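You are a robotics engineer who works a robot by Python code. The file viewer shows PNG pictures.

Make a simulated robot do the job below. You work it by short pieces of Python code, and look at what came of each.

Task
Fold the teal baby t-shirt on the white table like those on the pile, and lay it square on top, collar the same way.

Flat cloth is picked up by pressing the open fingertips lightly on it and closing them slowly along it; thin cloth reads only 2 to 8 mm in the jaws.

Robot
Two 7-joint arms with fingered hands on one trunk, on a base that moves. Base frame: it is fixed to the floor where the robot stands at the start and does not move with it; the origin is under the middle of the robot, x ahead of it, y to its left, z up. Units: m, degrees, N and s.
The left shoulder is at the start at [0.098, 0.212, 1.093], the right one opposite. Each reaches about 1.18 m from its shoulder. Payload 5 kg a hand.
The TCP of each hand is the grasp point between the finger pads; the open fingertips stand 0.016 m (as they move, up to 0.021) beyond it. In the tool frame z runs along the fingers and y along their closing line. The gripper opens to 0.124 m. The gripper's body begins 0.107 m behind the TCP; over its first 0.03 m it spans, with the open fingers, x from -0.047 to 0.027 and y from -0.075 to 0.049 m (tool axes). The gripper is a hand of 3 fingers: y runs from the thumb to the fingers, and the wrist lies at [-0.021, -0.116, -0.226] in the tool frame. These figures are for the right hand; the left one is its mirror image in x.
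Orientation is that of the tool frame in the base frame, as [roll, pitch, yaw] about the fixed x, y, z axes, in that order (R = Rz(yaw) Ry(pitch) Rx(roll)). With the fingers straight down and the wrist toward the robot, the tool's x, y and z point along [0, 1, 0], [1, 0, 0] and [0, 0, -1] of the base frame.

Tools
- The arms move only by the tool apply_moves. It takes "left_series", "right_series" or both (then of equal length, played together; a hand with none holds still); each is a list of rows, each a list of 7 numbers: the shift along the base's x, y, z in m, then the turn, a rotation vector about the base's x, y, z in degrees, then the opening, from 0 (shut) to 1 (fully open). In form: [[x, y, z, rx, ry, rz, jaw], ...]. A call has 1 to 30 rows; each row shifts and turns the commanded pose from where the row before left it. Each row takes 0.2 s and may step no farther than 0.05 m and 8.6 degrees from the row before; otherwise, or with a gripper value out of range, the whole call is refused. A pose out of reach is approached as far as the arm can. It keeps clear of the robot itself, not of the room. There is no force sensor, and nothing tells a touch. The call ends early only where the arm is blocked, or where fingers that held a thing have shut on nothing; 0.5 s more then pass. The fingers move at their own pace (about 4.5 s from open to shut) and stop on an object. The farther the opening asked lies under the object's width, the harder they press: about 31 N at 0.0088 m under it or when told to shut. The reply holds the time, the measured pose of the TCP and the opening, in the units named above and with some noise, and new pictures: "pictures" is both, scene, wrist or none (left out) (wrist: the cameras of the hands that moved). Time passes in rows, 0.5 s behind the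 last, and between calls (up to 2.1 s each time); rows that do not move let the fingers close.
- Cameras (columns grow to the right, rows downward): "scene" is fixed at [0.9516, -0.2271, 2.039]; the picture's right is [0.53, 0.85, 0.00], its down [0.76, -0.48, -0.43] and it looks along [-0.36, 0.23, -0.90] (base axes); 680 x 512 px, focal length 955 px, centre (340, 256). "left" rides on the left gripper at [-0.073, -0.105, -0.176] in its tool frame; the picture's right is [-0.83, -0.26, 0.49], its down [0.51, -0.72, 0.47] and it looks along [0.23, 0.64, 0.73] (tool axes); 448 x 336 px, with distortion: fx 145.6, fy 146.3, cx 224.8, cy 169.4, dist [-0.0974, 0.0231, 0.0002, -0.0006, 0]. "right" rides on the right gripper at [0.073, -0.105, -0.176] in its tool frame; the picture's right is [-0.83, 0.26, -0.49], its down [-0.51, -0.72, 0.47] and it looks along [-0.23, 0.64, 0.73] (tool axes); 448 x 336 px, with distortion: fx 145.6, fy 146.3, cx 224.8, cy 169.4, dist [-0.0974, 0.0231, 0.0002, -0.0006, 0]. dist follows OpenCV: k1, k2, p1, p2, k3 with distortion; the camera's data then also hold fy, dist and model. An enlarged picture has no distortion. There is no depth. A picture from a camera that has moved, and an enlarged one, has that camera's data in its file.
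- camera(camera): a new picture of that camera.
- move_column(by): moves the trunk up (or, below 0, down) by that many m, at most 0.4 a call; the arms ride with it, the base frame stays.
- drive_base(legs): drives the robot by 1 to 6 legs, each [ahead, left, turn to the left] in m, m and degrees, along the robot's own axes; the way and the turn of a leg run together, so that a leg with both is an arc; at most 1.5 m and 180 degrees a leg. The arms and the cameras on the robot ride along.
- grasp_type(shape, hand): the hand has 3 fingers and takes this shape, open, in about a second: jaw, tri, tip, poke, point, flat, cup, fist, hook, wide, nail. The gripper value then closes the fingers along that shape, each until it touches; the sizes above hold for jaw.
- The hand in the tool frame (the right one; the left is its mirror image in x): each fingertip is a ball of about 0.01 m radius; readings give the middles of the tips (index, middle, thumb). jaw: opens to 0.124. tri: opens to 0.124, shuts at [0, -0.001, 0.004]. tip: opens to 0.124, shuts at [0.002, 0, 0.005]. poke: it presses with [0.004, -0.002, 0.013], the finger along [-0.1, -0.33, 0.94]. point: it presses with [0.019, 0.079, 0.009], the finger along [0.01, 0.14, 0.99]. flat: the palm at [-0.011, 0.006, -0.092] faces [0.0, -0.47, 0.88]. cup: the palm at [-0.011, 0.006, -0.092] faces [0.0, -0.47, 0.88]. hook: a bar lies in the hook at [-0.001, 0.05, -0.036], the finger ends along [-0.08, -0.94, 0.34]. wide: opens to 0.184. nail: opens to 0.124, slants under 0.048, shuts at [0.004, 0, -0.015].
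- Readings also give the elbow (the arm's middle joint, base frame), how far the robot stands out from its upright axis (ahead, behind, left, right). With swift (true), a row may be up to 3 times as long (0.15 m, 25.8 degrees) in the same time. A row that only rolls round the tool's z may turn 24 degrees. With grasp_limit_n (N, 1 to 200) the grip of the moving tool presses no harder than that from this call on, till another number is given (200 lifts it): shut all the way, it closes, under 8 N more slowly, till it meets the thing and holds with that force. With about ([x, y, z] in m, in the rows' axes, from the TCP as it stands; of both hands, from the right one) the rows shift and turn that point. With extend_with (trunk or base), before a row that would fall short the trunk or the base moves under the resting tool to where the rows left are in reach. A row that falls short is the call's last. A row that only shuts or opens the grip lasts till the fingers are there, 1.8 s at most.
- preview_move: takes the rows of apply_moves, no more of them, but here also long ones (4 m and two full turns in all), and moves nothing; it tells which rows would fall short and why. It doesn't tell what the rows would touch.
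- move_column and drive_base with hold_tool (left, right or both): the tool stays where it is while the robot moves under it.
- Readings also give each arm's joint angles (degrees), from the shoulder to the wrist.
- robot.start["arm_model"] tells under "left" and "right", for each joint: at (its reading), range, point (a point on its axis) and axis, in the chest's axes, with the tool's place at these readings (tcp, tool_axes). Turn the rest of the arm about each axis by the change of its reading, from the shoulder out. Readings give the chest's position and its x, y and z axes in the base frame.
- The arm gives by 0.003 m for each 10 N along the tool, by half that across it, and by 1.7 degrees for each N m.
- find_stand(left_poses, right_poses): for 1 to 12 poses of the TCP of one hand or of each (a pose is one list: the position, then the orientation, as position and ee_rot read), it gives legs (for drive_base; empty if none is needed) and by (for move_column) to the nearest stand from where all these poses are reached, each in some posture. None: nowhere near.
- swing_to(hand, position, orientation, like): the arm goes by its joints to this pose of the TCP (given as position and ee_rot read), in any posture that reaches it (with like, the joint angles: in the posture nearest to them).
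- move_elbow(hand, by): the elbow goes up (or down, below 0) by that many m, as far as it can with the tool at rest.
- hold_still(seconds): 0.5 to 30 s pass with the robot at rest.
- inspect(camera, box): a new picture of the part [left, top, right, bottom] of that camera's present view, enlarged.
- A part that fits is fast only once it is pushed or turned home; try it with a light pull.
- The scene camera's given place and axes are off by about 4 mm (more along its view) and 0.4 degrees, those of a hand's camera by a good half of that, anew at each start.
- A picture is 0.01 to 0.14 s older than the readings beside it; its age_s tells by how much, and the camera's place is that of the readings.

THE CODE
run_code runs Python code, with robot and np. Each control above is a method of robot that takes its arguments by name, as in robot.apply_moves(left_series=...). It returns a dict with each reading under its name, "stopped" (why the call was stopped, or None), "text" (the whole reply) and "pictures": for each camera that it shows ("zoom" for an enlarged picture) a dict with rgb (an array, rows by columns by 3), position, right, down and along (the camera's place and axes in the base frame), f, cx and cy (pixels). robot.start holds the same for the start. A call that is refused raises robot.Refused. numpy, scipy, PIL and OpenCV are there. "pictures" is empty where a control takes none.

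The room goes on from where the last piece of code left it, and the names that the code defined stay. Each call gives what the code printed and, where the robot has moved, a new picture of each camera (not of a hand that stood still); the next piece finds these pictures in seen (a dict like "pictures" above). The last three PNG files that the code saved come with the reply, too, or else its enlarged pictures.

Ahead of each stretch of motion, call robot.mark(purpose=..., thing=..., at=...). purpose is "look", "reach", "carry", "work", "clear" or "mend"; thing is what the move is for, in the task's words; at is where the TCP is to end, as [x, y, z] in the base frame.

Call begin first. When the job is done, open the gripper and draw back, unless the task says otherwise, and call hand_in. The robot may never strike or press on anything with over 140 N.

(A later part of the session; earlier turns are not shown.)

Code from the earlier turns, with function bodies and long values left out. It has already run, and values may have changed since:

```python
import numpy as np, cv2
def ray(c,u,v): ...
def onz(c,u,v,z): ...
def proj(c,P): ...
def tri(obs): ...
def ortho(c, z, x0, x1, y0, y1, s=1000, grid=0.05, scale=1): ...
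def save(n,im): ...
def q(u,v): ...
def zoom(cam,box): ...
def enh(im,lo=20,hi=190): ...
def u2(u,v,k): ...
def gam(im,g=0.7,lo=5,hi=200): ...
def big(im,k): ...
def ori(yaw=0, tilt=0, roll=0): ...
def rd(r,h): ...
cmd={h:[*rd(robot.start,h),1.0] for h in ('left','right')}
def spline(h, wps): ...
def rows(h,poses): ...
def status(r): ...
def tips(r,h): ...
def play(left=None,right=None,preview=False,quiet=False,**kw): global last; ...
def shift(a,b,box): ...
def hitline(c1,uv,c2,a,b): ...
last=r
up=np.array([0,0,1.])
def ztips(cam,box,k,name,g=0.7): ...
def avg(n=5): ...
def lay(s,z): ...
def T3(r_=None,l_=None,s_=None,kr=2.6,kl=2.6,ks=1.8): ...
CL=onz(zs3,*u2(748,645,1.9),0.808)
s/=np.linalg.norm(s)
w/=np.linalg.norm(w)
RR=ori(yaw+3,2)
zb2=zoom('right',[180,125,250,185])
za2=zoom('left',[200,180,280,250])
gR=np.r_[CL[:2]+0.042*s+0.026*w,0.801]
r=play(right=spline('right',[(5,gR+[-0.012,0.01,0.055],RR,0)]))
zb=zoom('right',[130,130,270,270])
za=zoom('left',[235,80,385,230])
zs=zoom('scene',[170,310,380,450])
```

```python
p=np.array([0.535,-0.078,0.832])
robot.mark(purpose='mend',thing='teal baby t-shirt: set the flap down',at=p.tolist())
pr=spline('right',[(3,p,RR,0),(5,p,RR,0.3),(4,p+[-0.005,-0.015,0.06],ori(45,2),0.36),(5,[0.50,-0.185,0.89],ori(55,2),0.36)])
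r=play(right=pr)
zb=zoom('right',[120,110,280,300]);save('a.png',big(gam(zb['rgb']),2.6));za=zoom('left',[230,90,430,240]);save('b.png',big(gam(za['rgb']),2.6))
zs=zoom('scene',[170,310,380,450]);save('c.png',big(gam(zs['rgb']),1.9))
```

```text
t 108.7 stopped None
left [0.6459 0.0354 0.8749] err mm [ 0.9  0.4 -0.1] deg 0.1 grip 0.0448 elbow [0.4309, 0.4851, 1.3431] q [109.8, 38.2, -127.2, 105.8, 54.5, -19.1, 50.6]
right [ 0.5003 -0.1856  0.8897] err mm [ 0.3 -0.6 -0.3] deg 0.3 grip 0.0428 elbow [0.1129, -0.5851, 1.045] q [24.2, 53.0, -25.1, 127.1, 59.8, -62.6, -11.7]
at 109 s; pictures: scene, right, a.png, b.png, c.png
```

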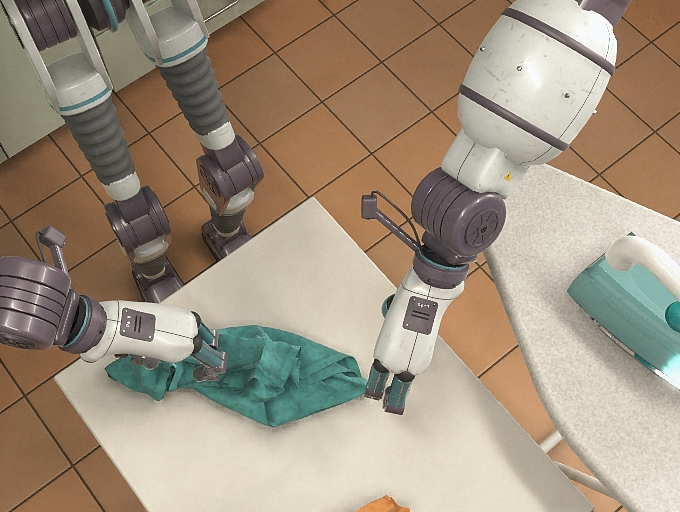

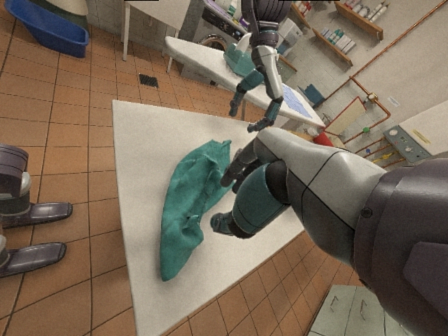

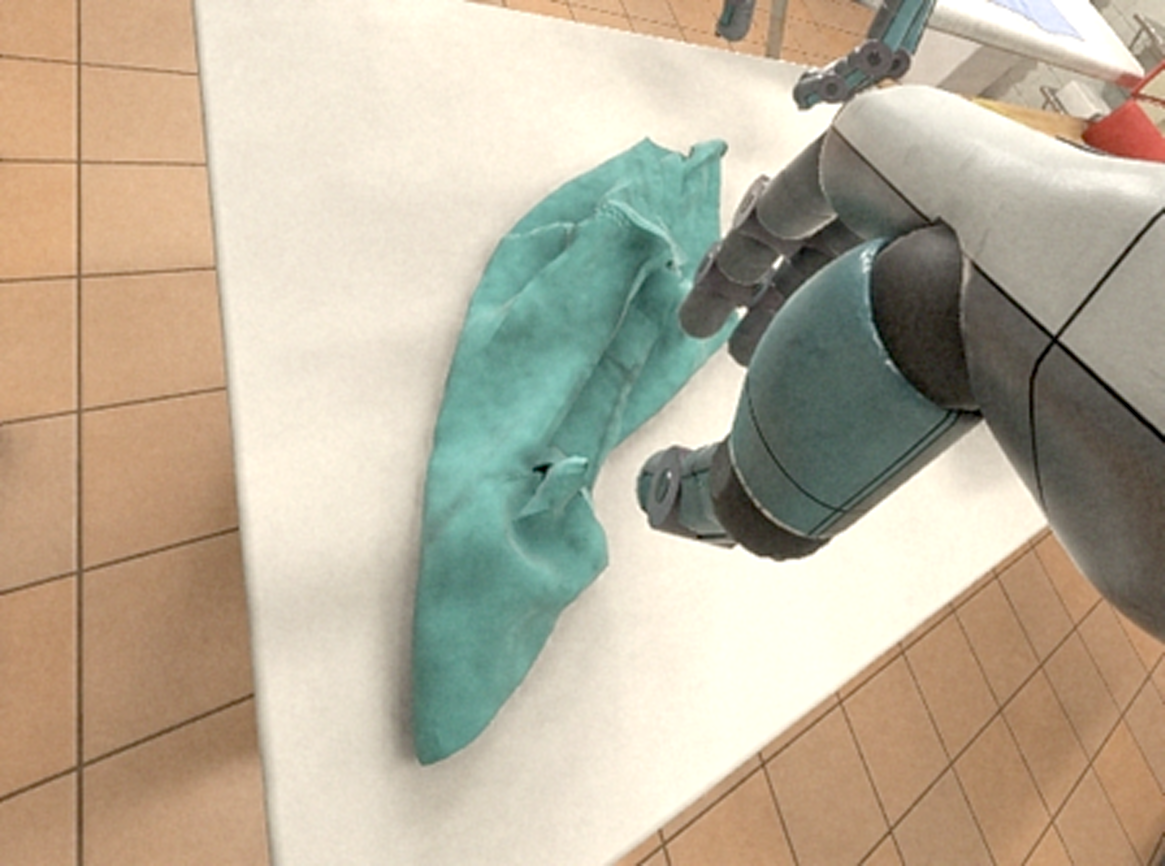

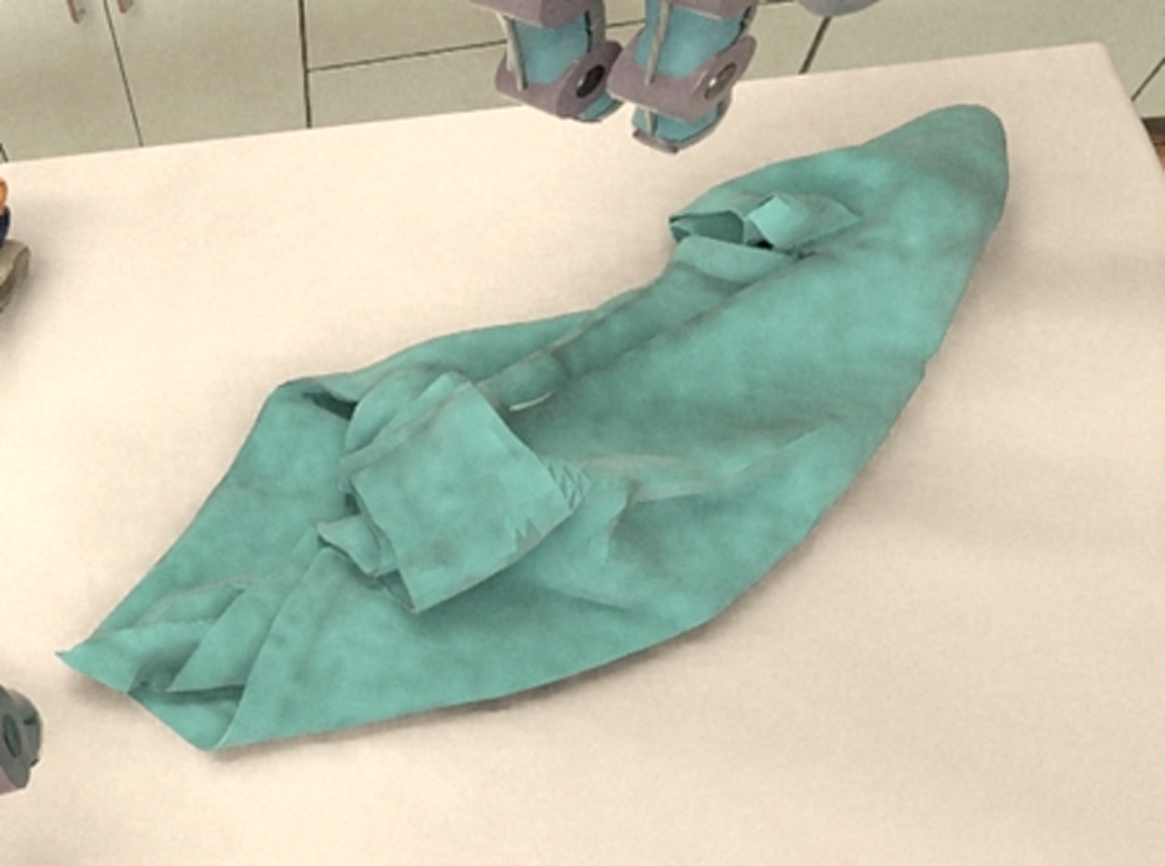

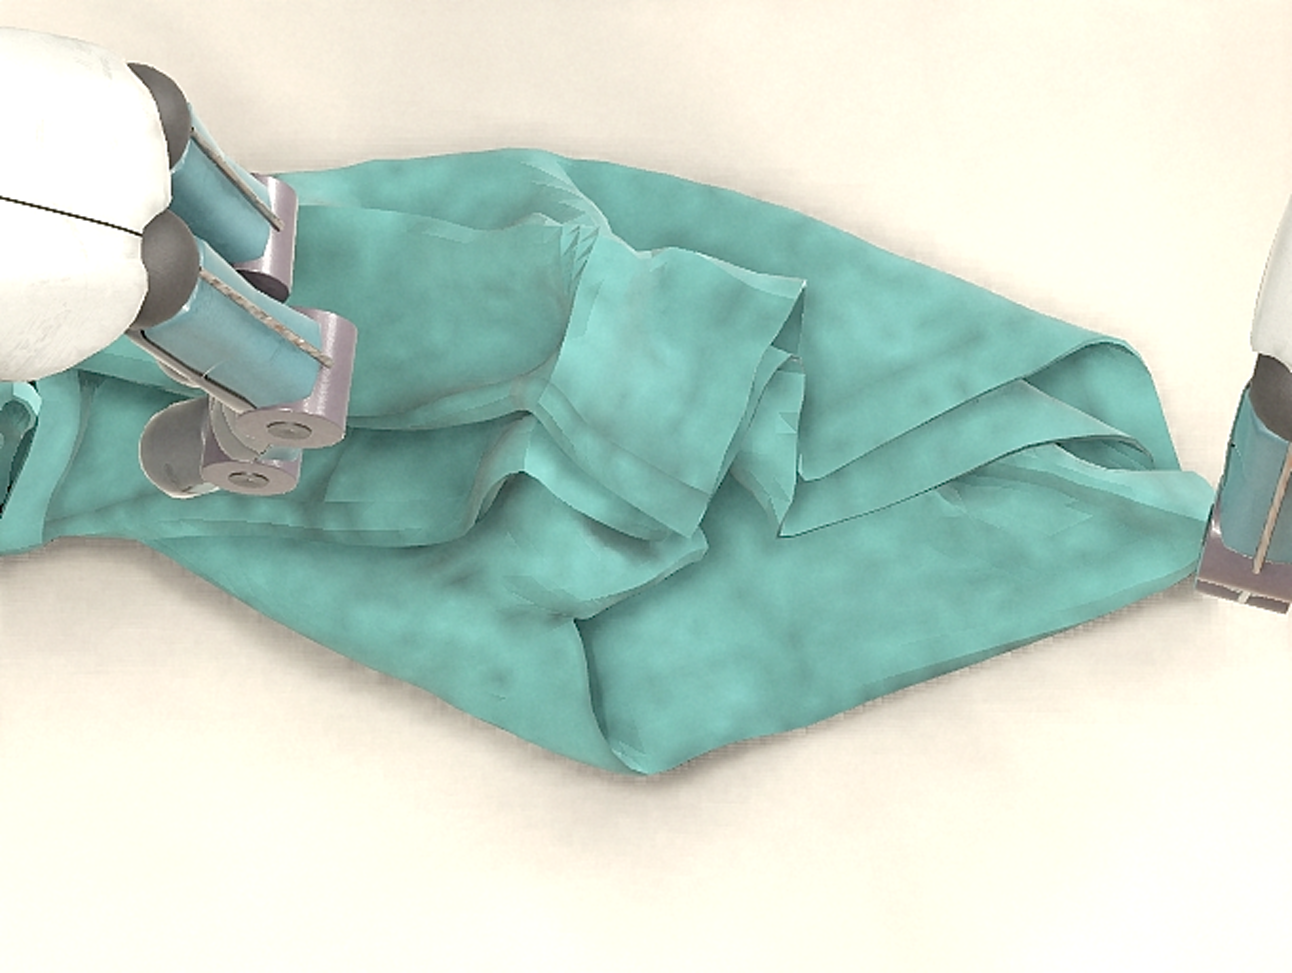

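```python
zs=zoom('scene',[140,330,300,440]);zb=zoom('right',[165,175,240,255])
save('a.png',np.hstack([ortho(zs,0.80,0.43,0.60,-0.25,-0.09,4000,grid=0.01),ortho(zb,0.80,0.43,0.60,-0.25,-0.09,4000,grid=0.01)]))
zs2=zoom('scene',[290,335,390,425]);za=zoom('left',[232,165,315,235])
save('b.png',np.hstack([ortho(zs2,0.787,0.55,0.68,-0.08,0.05,5000,grid=0.01),ortho(za,0.787,0.55,0.68,-0.08,0.05,5000,grid=0.01)]))
```

```text
at 109 s; pictures: a.png, b.png
```

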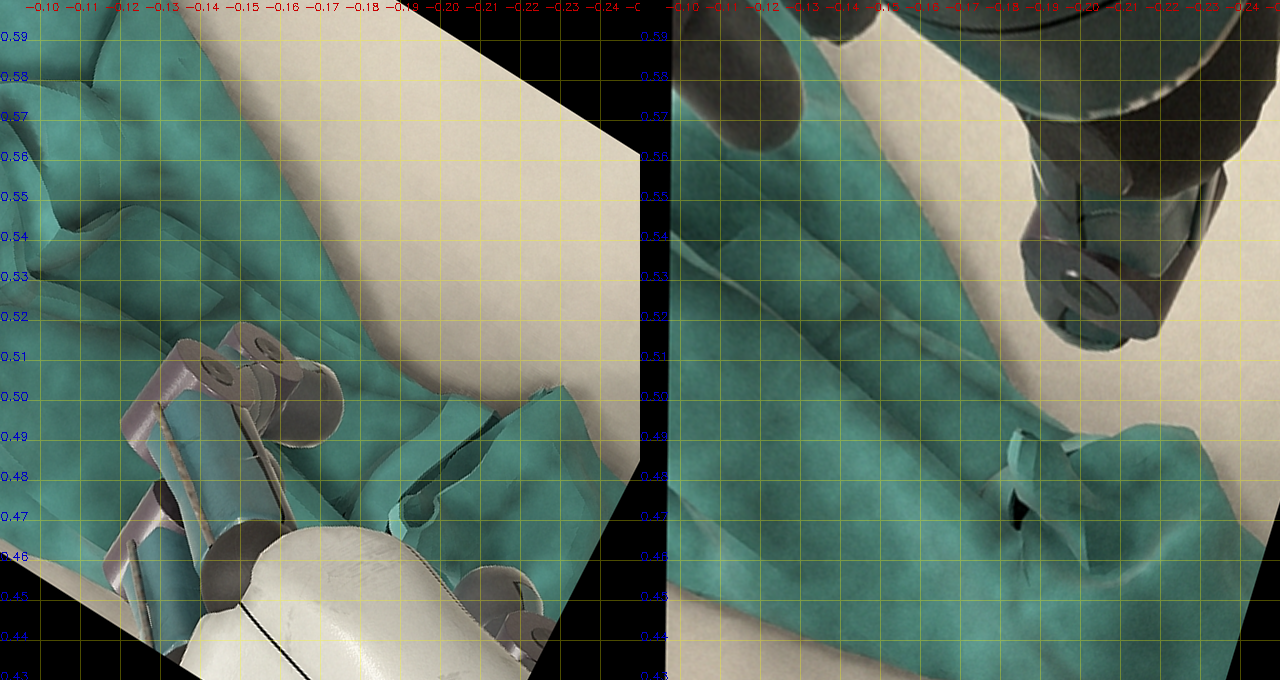

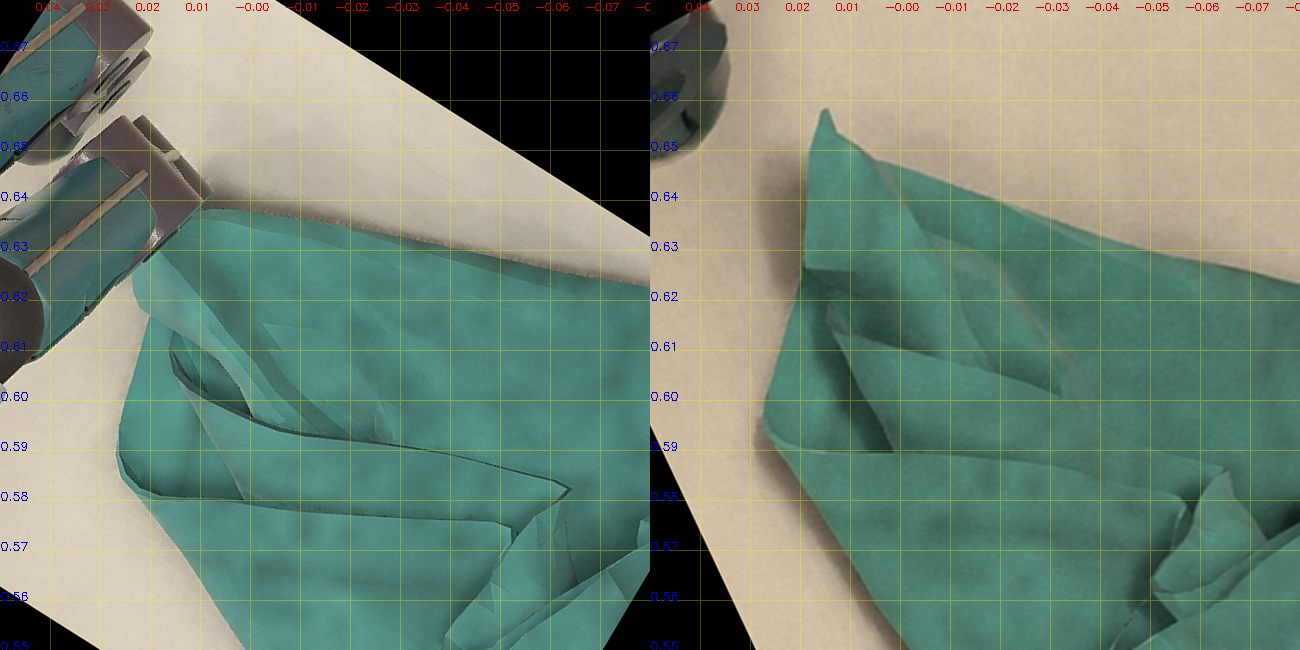

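```python
gR=np.array([0.517,-0.163,0.796]);RR=ori(42,2)
gL=np.array([0.616,-0.018,0.798])
for yw in (-100,-88):
    RL=ori(yw,2)
    pl=spline('left',[(9,gL+0.035*up,RL,.35),(5,gL,RL,.35),(10,[0.50,0.05,1.12],ori(yw+20,2),0),(6,[0.68,0.05,0.82],ori(yw+20,2),0)])
    pr=spline('right',[(9,gR+0.045*up,RR,.35),(5,gR,RR,.35),(10,[0.50,-0.15,1.12],ori(30,2),0),(6,[0.68,-0.15,0.82],ori(30,2),0)])
    play(left=pl,right=pr,preview=True)
```

```text
left rows 30 max step 0.082 8.6
right rows 30 max step 0.082 2.0
every row is in reach
left fingertips at the last pose, as now bent (base frame): [[0.679, 0.017, 0.816], [0.702, 0.021, 0.816], [0.676, 0.083, 0.816]]
right fingertips at the last pose, as now bent (base frame): [[0.705, -0.127, 0.816], [0.717, -0.148, 0.816], [0.652, -0.166, 0.815]]
left rows 30 max step 0.082 6.8
right rows 30 max step 0.082 2.0
every row is in reach
left fingertips at the last pose, as now bent (base frame): [[0.686, 0.017, 0.816], [0.708, 0.026, 0.816], [0.67, 0.081, 0.816]]
right fingertips at the last pose, as now bent (base frame): [[0.705, -0.127, 0.816], [0.717, -0.148, 0.816], [0.652, -0.166, 0.815]]
at 109 s; pictures: scene
```

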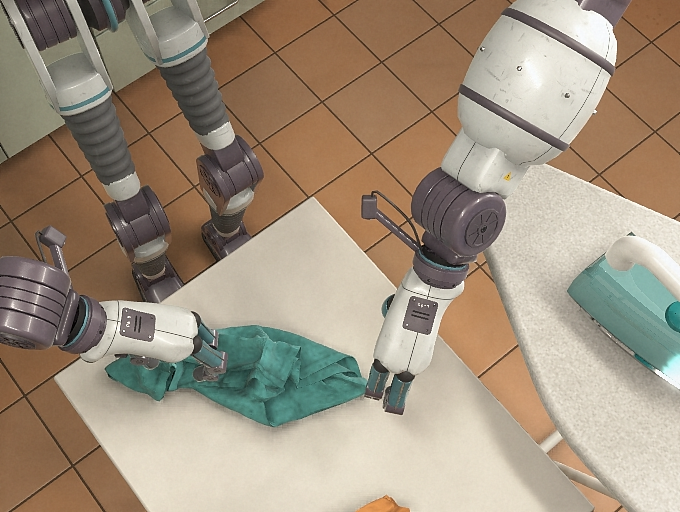

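```python
RL=ori(-95,2)
robot.mark(purpose='reach',thing='hem corner and shoulder of the teal baby t-shirt',at=gL.tolist())
r=play(left=spline('left',[(9,gL+0.04*up,RL,.35)]),right=spline('right',[(9,gR+0.045*up,RR,.35)]),grasp_limit_n=10)
if r['left_elbow'][2]>1.2:
    r=play(left=spline('left',[(6,gL,RL,.35)]),right=spline('right',[(6,gR,RR,.35)]))
print(tips(r,'left'),tips(r,'right'))
zb=ztips('right',[160,150,270,260],2.6,'a.png');za=ztips('left',[190,150,300,260],2.6,'b.png')
```

```text
t 111.1 stopped None
left [ 0.6169 -0.0181  0.8381] err mm [ 0.9 -0.1  0.1] deg 0.1 grip 0.0456 elbow [0.448, 0.445, 1.255] q [96.3, 33.2, -111.1, 93.8, 113.8, -34.6, -54.1]
right [ 0.5179 -0.1631  0.8406] err mm [ 0.9 -0.1 -0.4] deg 0.1 grip 0.0428 elbow [0.1031, -0.54, 0.9951] q [21.5, 45.3, -26.7, 124.8, 43.0, -63.2, 1.1]
t 112.9 stopped None
left [ 0.6163 -0.018   0.7996] err mm [0.3 0.  1.6] deg 0.1 grip 0.0458 elbow [0.4468, 0.436, 1.2321] q [92.9, 31.9, -111.4, 90.6, 114.0, -33.2, -56.8]
right [ 0.517  -0.1625  0.798 ] err mm [0.  0.5 2. ] deg 0.3 grip 0.0432 elbow [0.091, -0.5303, 0.984] q [19.3, 43.7, -27.8, 120.9, 41.0, -59.4, -1.4]
[[ 0.6058 -0.0494  0.7957]
 [ 0.6296 -0.0501  0.7957]
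 [ 0.621   0.0145  0.7953]] [[ 0.5356 -0.135   0.7937]
 [ 0.5516 -0.1526  0.794 ]
 [ 0.4933 -0.1849  0.7926]]
at 113 s; pictures: scene, right, left, a.png, b.png
```

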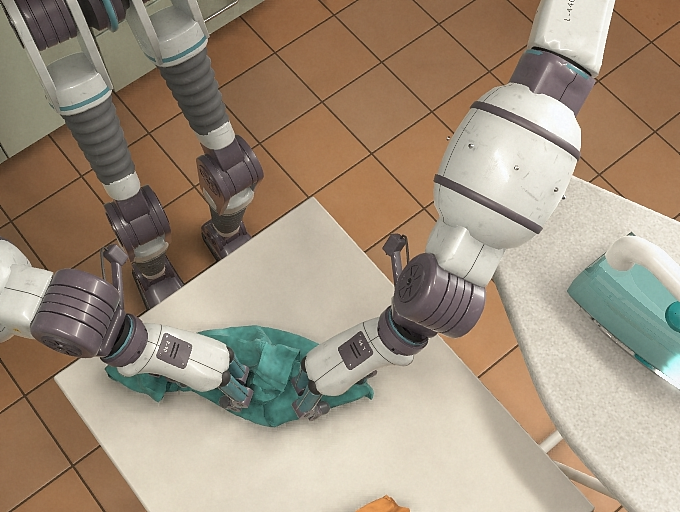

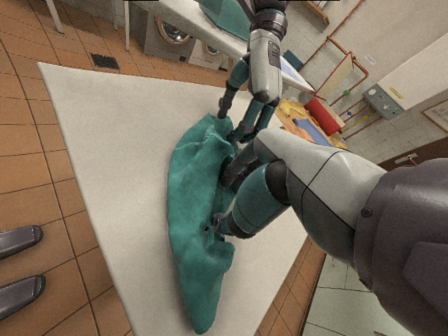

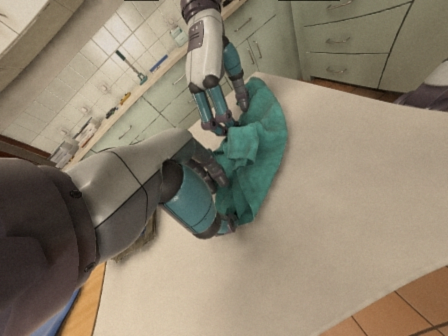

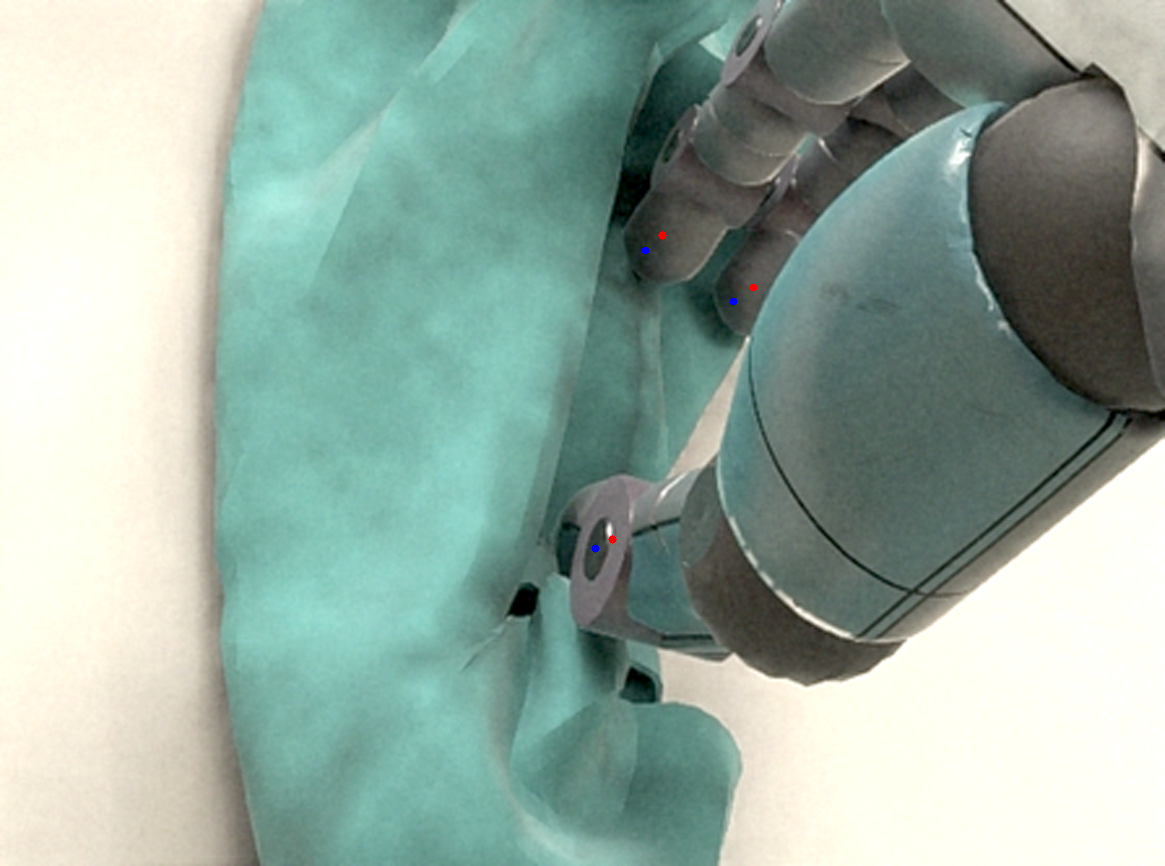

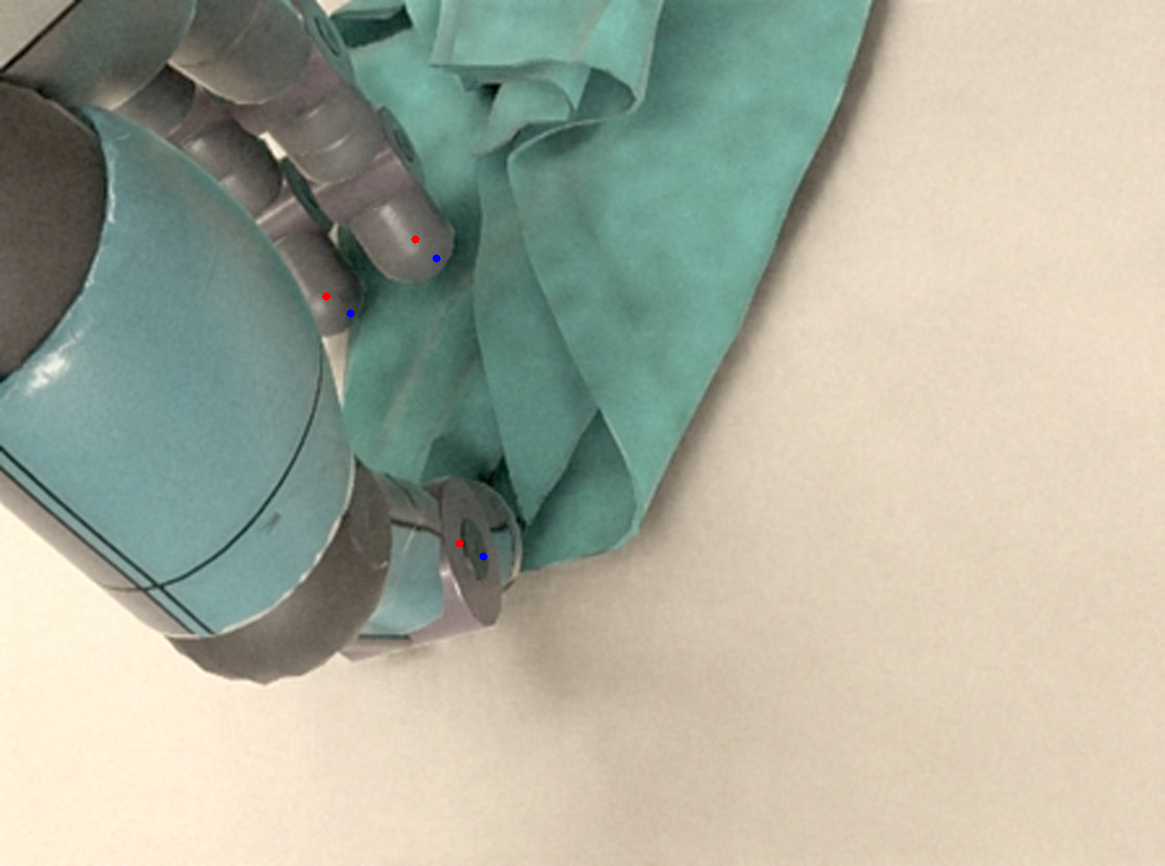

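```python
def closeposes(h,g,R,shift,n=10,j0=None):
    j0=cmd[h][2] if j0 is None else j0
    y=R.apply([0,1,0])*[1,1,0]
    return [(g+y*shift*min(1,(i+1)/n),R,max(0,j0*(1-(i+1)/n))) for i in range(n+3)]
gR[2]=0.7965
r=play(left=closeposes('left',gL,RL,0.016),right=closeposes('right',gR,RR,0.014))
print(r['right_fingertips'],r['left_fingertips'])
pL,pR=cmd['left'][0].copy(),cmd['right'][0].copy();print(np.linalg.norm(pL-pR))
robot.mark(purpose='work',thing='teal baby t-shirt: lift by one side',at=(pL+[-0.01,0.015,0.07]).tolist())
r=play(left=spline('left',[(6,pL+[-0.012,0.017,0.07],ori(-88,2),0)]),right=spline('right',[(6,pR+[0.005,-0.008,0.07],RR,0)]))
zb=zoom('right',[120,90,290,320]);save('a.png',big(gam(zb['rgb']),2.6));za=zoom('left',[180,60,350,260]);save('b.png',big(gam(za['rgb']),2.6))
zs=zoom('scene',[100,300,380,450]);save('c.png',big(gam(zs['rgb']),1.9))
```

```text
t 116.1 stopped None
left [ 0.6156 -0.0342  0.7983] err mm [ 1.  -0.3  0.3] deg 0.1 grip 0.0086 elbow [0.4519, 0.4249, 1.2291] q [92.8, 30.4, -111.2, 90.2, 113.1, -32.8, -55.3]
right [ 0.5282 -0.1539  0.7971] err mm [ 0.8 -0.3  0.6] deg 0.1 grip 0.0128 elbow [0.1009, -0.5211, 0.9769] q [20.9, 42.3, -28.6, 119.8, 40.6, -59.9, -1.5]
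[[0.0091, 0.0138, 0.0036], [-0.0152, 0.0137, 0.0039], [0.0013, -0.0108, 0.0018]] [[-0.0083, 0.0117, 0.0042], [0.0153, 0.0104, 0.0041], [-0.001, -0.0089, 0.0025]]
0.14811387571839046
t 117.8 stopped None
left [ 0.6043 -0.0168  0.868 ] err mm [ 1.7  0.1 -0. ] deg 0.3 grip 0.009 elbow [0.4469, 0.458, 1.2969] q [102.5, 34.7, -116.5, 100.6, 107.7, -27.9, -39.2]
right [ 0.5326 -0.1617  0.8662] err mm [ 0.2 -0.1 -0.3] deg 0.1 grip 0.0088 elbow [0.122, -0.5379, 0.996] q [24.6, 44.8, -26.2, 125.1, 44.8, -66.2, 1.4]
at 119 s; pictures: scene, right, left, a.png, b.png, c.png
```

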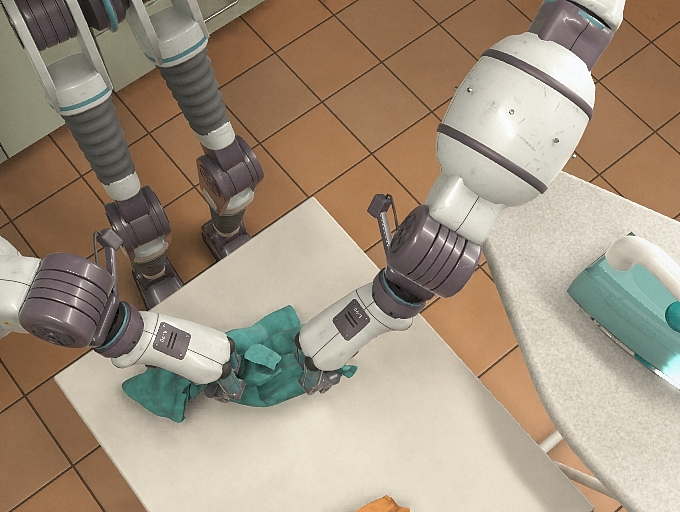

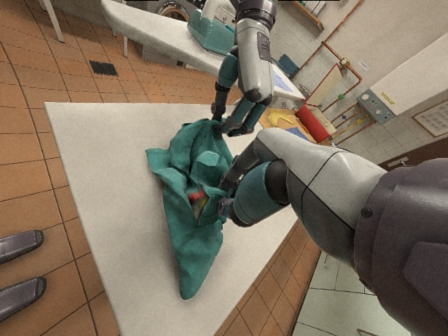

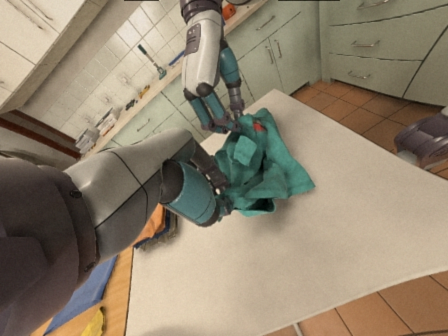

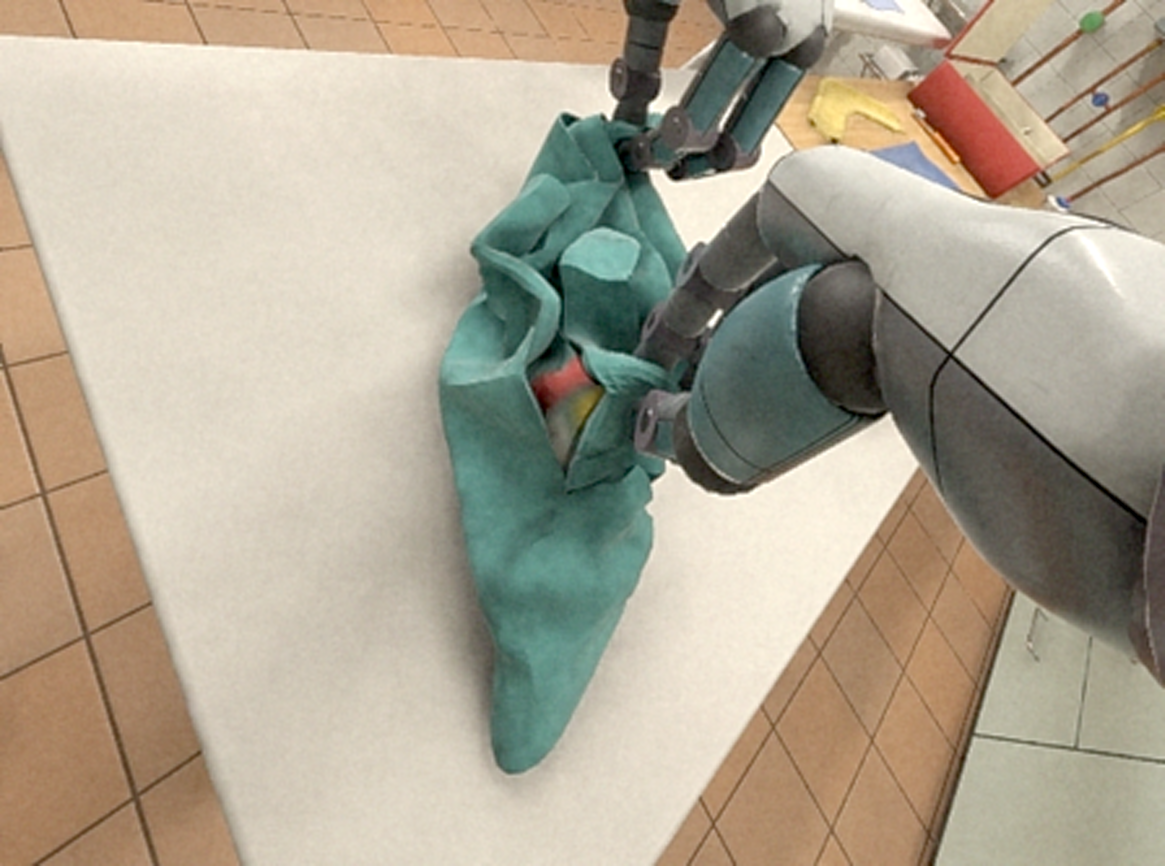

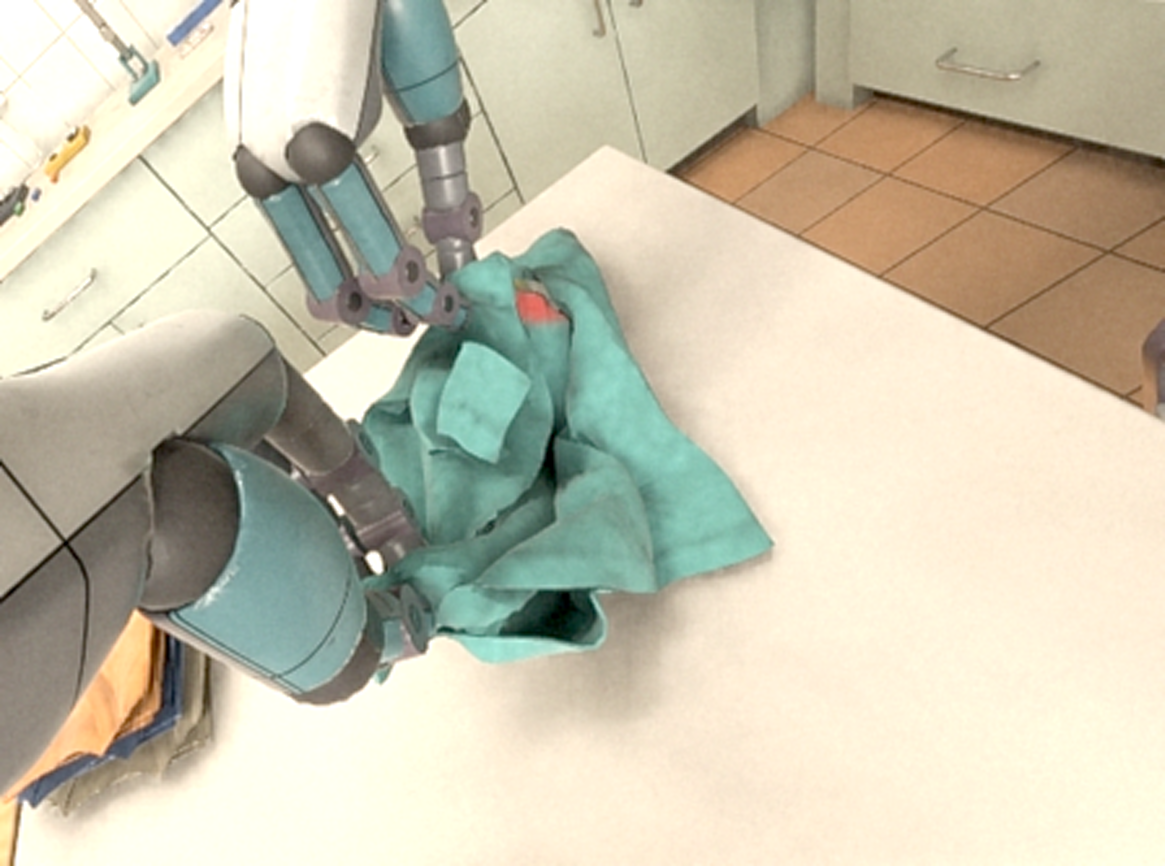

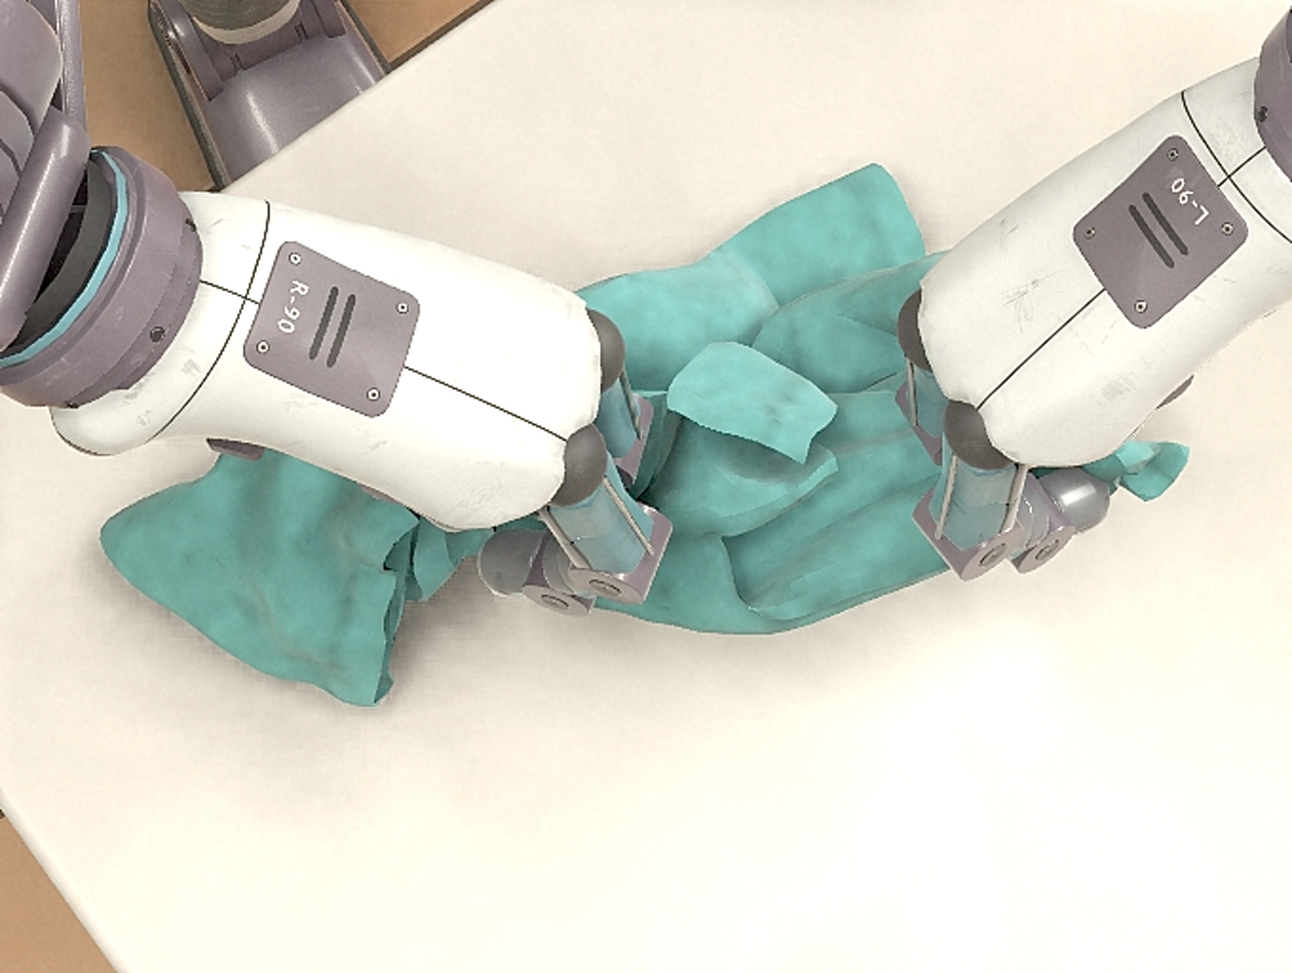

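```python
robot.mark(purpose='work',thing='teal baby t-shirt: lift by one side',at=[0.53,0.035,1.11])
pl=spline('left',[(5,[0.58,0.005,0.97],ori(-78,2),0),(7,[0.53,0.035,1.11],ori(-68,2),0)])
pr=spline('right',[(5,[0.535,-0.16,0.97],ori(48,2),0),(7,[0.52,-0.14,1.11],ori(55,2),0)])
pv=play(left=pl,right=pr,preview=True)
if 'every row' in pv['text']:
    r=play(left=pl,right=pr)
    zb=zoom('right',[120,100,290,300]);save('a.png',big(gam(zb['rgb']),2.6));za=zoom('left',[180,80,350,280]);save('b.png',big(gam(za['rgb']),2.6))
    zs=zoom('scene',[100,200,400,420]);save('c.png',big(gam(zs['rgb']),1.9))
```

```text
left rows 12 max step 0.027 2.4
right rows 12 max step 0.025 1.4
every row is in reach
left fingertips at the last pose, as now bent (base frame): [[0.527, 0.02, 1.106], [0.55, 0.031, 1.106], [0.527, 0.043, 1.108]]
right fingertips at the last pose, as now bent (base frame): [[0.52, -0.125, 1.106], [0.539, -0.14, 1.107], [0.515, -0.149, 1.107]]
t 121.5 stopped None
left [0.5308 0.0344 1.1094] err mm [ 0.8 -0.6 -0.6] deg 0.0 grip 0.009 elbow [0.351, 0.5441, 1.483] q [133.9, 47.5, -123.8, 127.7, 91.4, -30.5, 9.7]
right [ 0.5197 -0.1408  1.1092] err mm [-0.3 -0.8 -0.8] deg 0.3 grip 0.0048 elbow [0.2561, -0.547, 1.0741] q [50.0, 46.1, -22.9, 133.5, 70.5, -88.1, 4.0]
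at 123 s; pictures: scene, right, left, a.png, b.png, c.png
```

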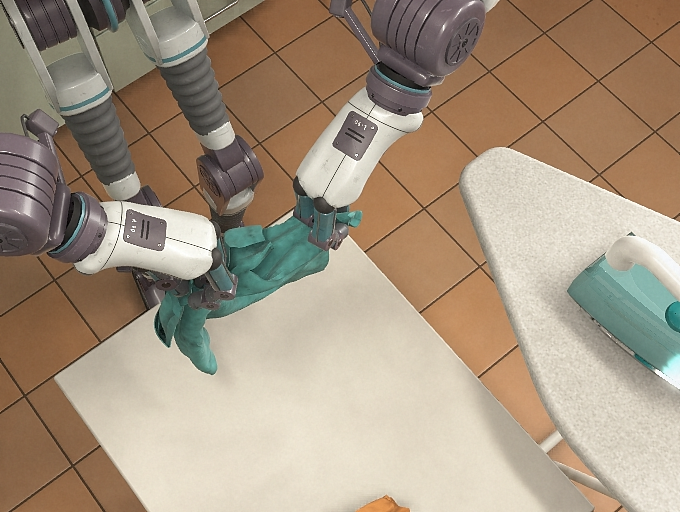

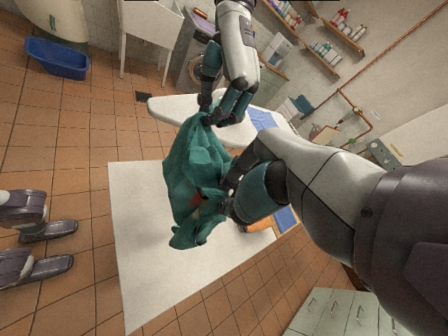

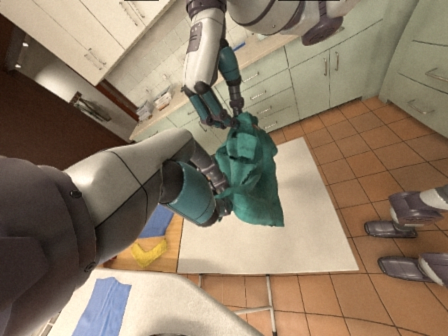

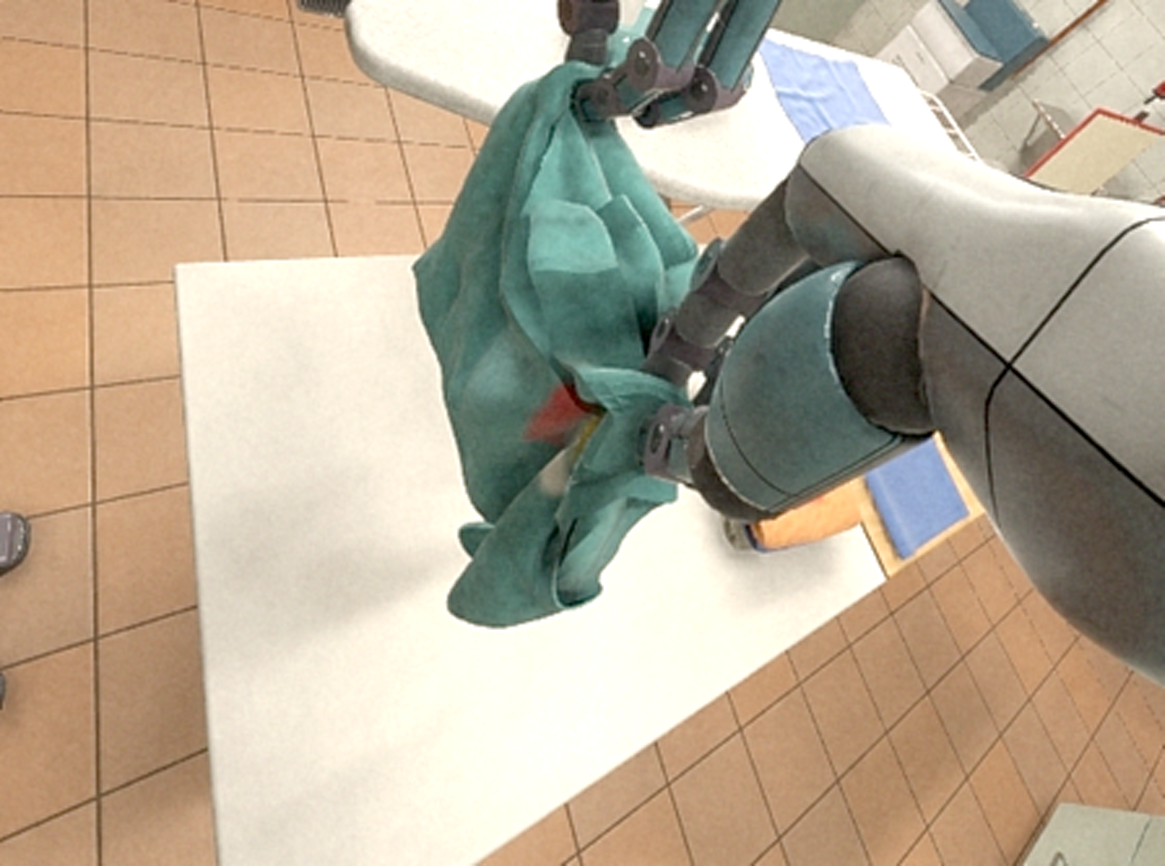

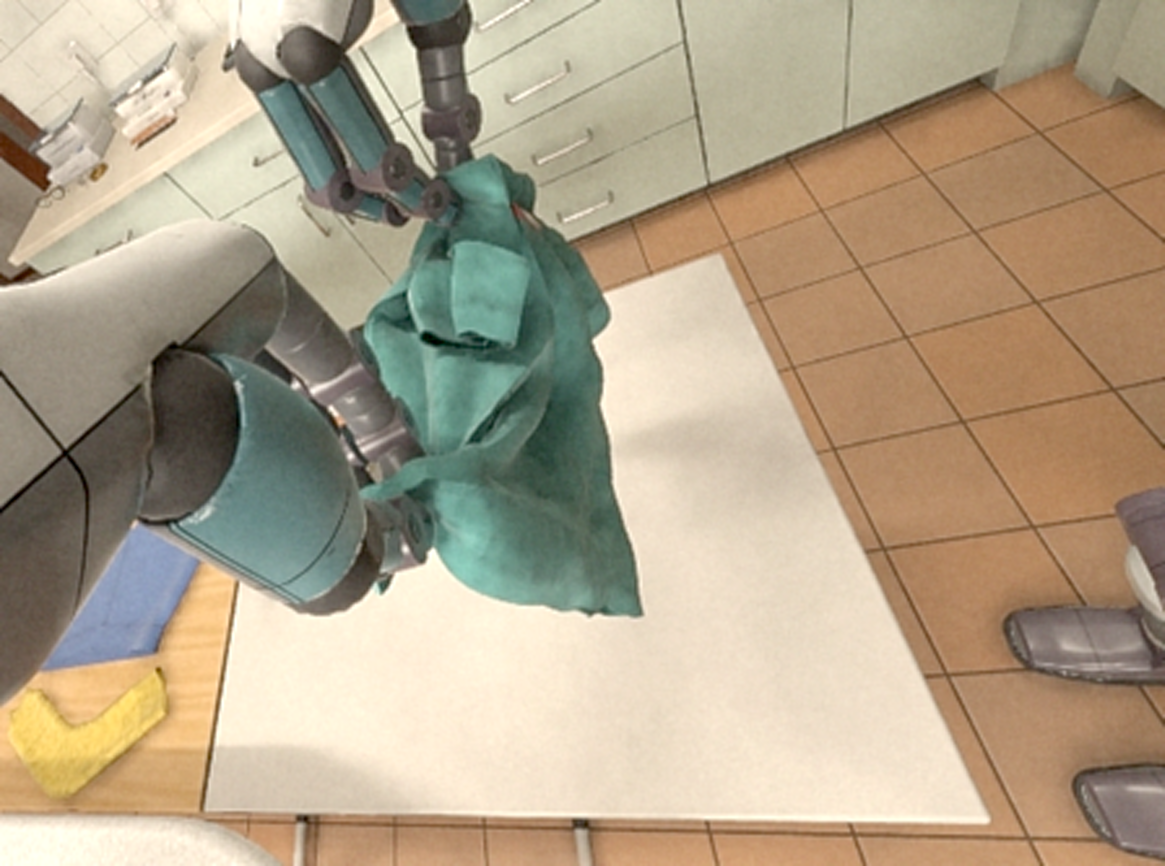

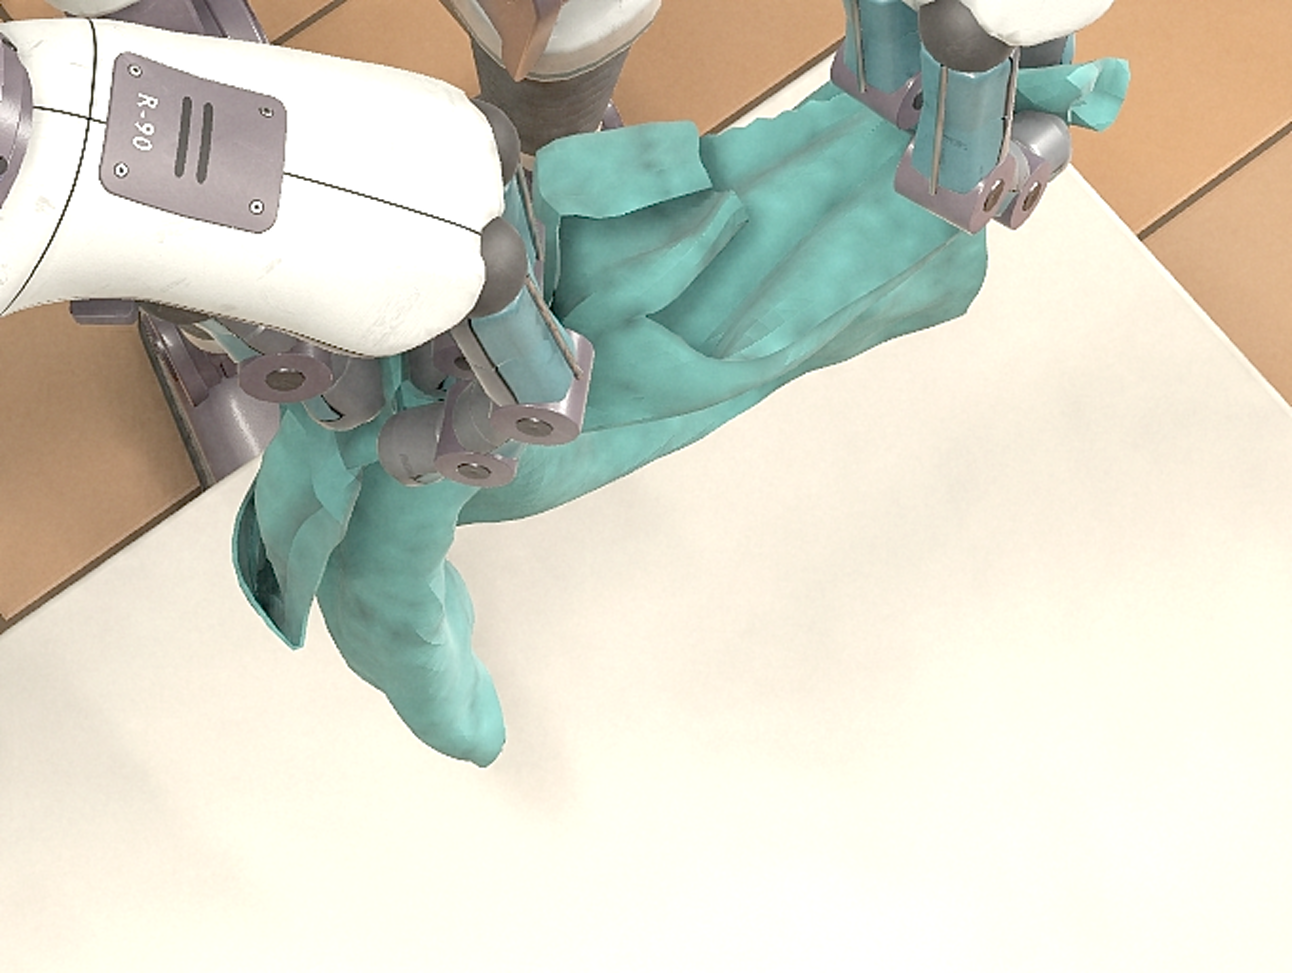

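```python
robot.mark(purpose='work',thing='teal baby t-shirt: spread',at=[0.52,-0.18,1.11])
r=play(left=spline('left',[(6,[0.525,0.04,1.11],ori(-70,2),0)]),right=spline('right',[(6,[0.52,-0.178,1.11],ori(50,2),0)]))
zb=zoom('right',[120,100,290,300]);save('a.png',big(gam(zb['rgb']),2.6));za=zoom('left',[180,80,350,280]);save('b.png',big(gam(za['rgb']),2.6))
zs=zoom('scene',[100,200,400,420]);save('c.png',big(gam(zs['rgb']),1.9))
```

```text
t 124.8 stopped None
left [0.5267 0.0398 1.1095] err mm [ 1.7 -0.2 -0.5] deg 0.3 grip 0.0094 elbow [0.346, 0.5512, 1.477] q [133.4, 48.7, -123.2, 127.9, 94.0, -30.8, 5.0]
right [ 0.5197 -0.1778  1.1097] err mm [-0.3  0.2 -0.3] deg 0.1 grip 0.0044 elbow [0.2261, -0.5702, 1.082] q [46.1, 49.9, -18.2, 134.0, 71.1, -86.8, 5.1]
at 127 s; pictures: scene, right, left, a.png, b.png, c.png
```

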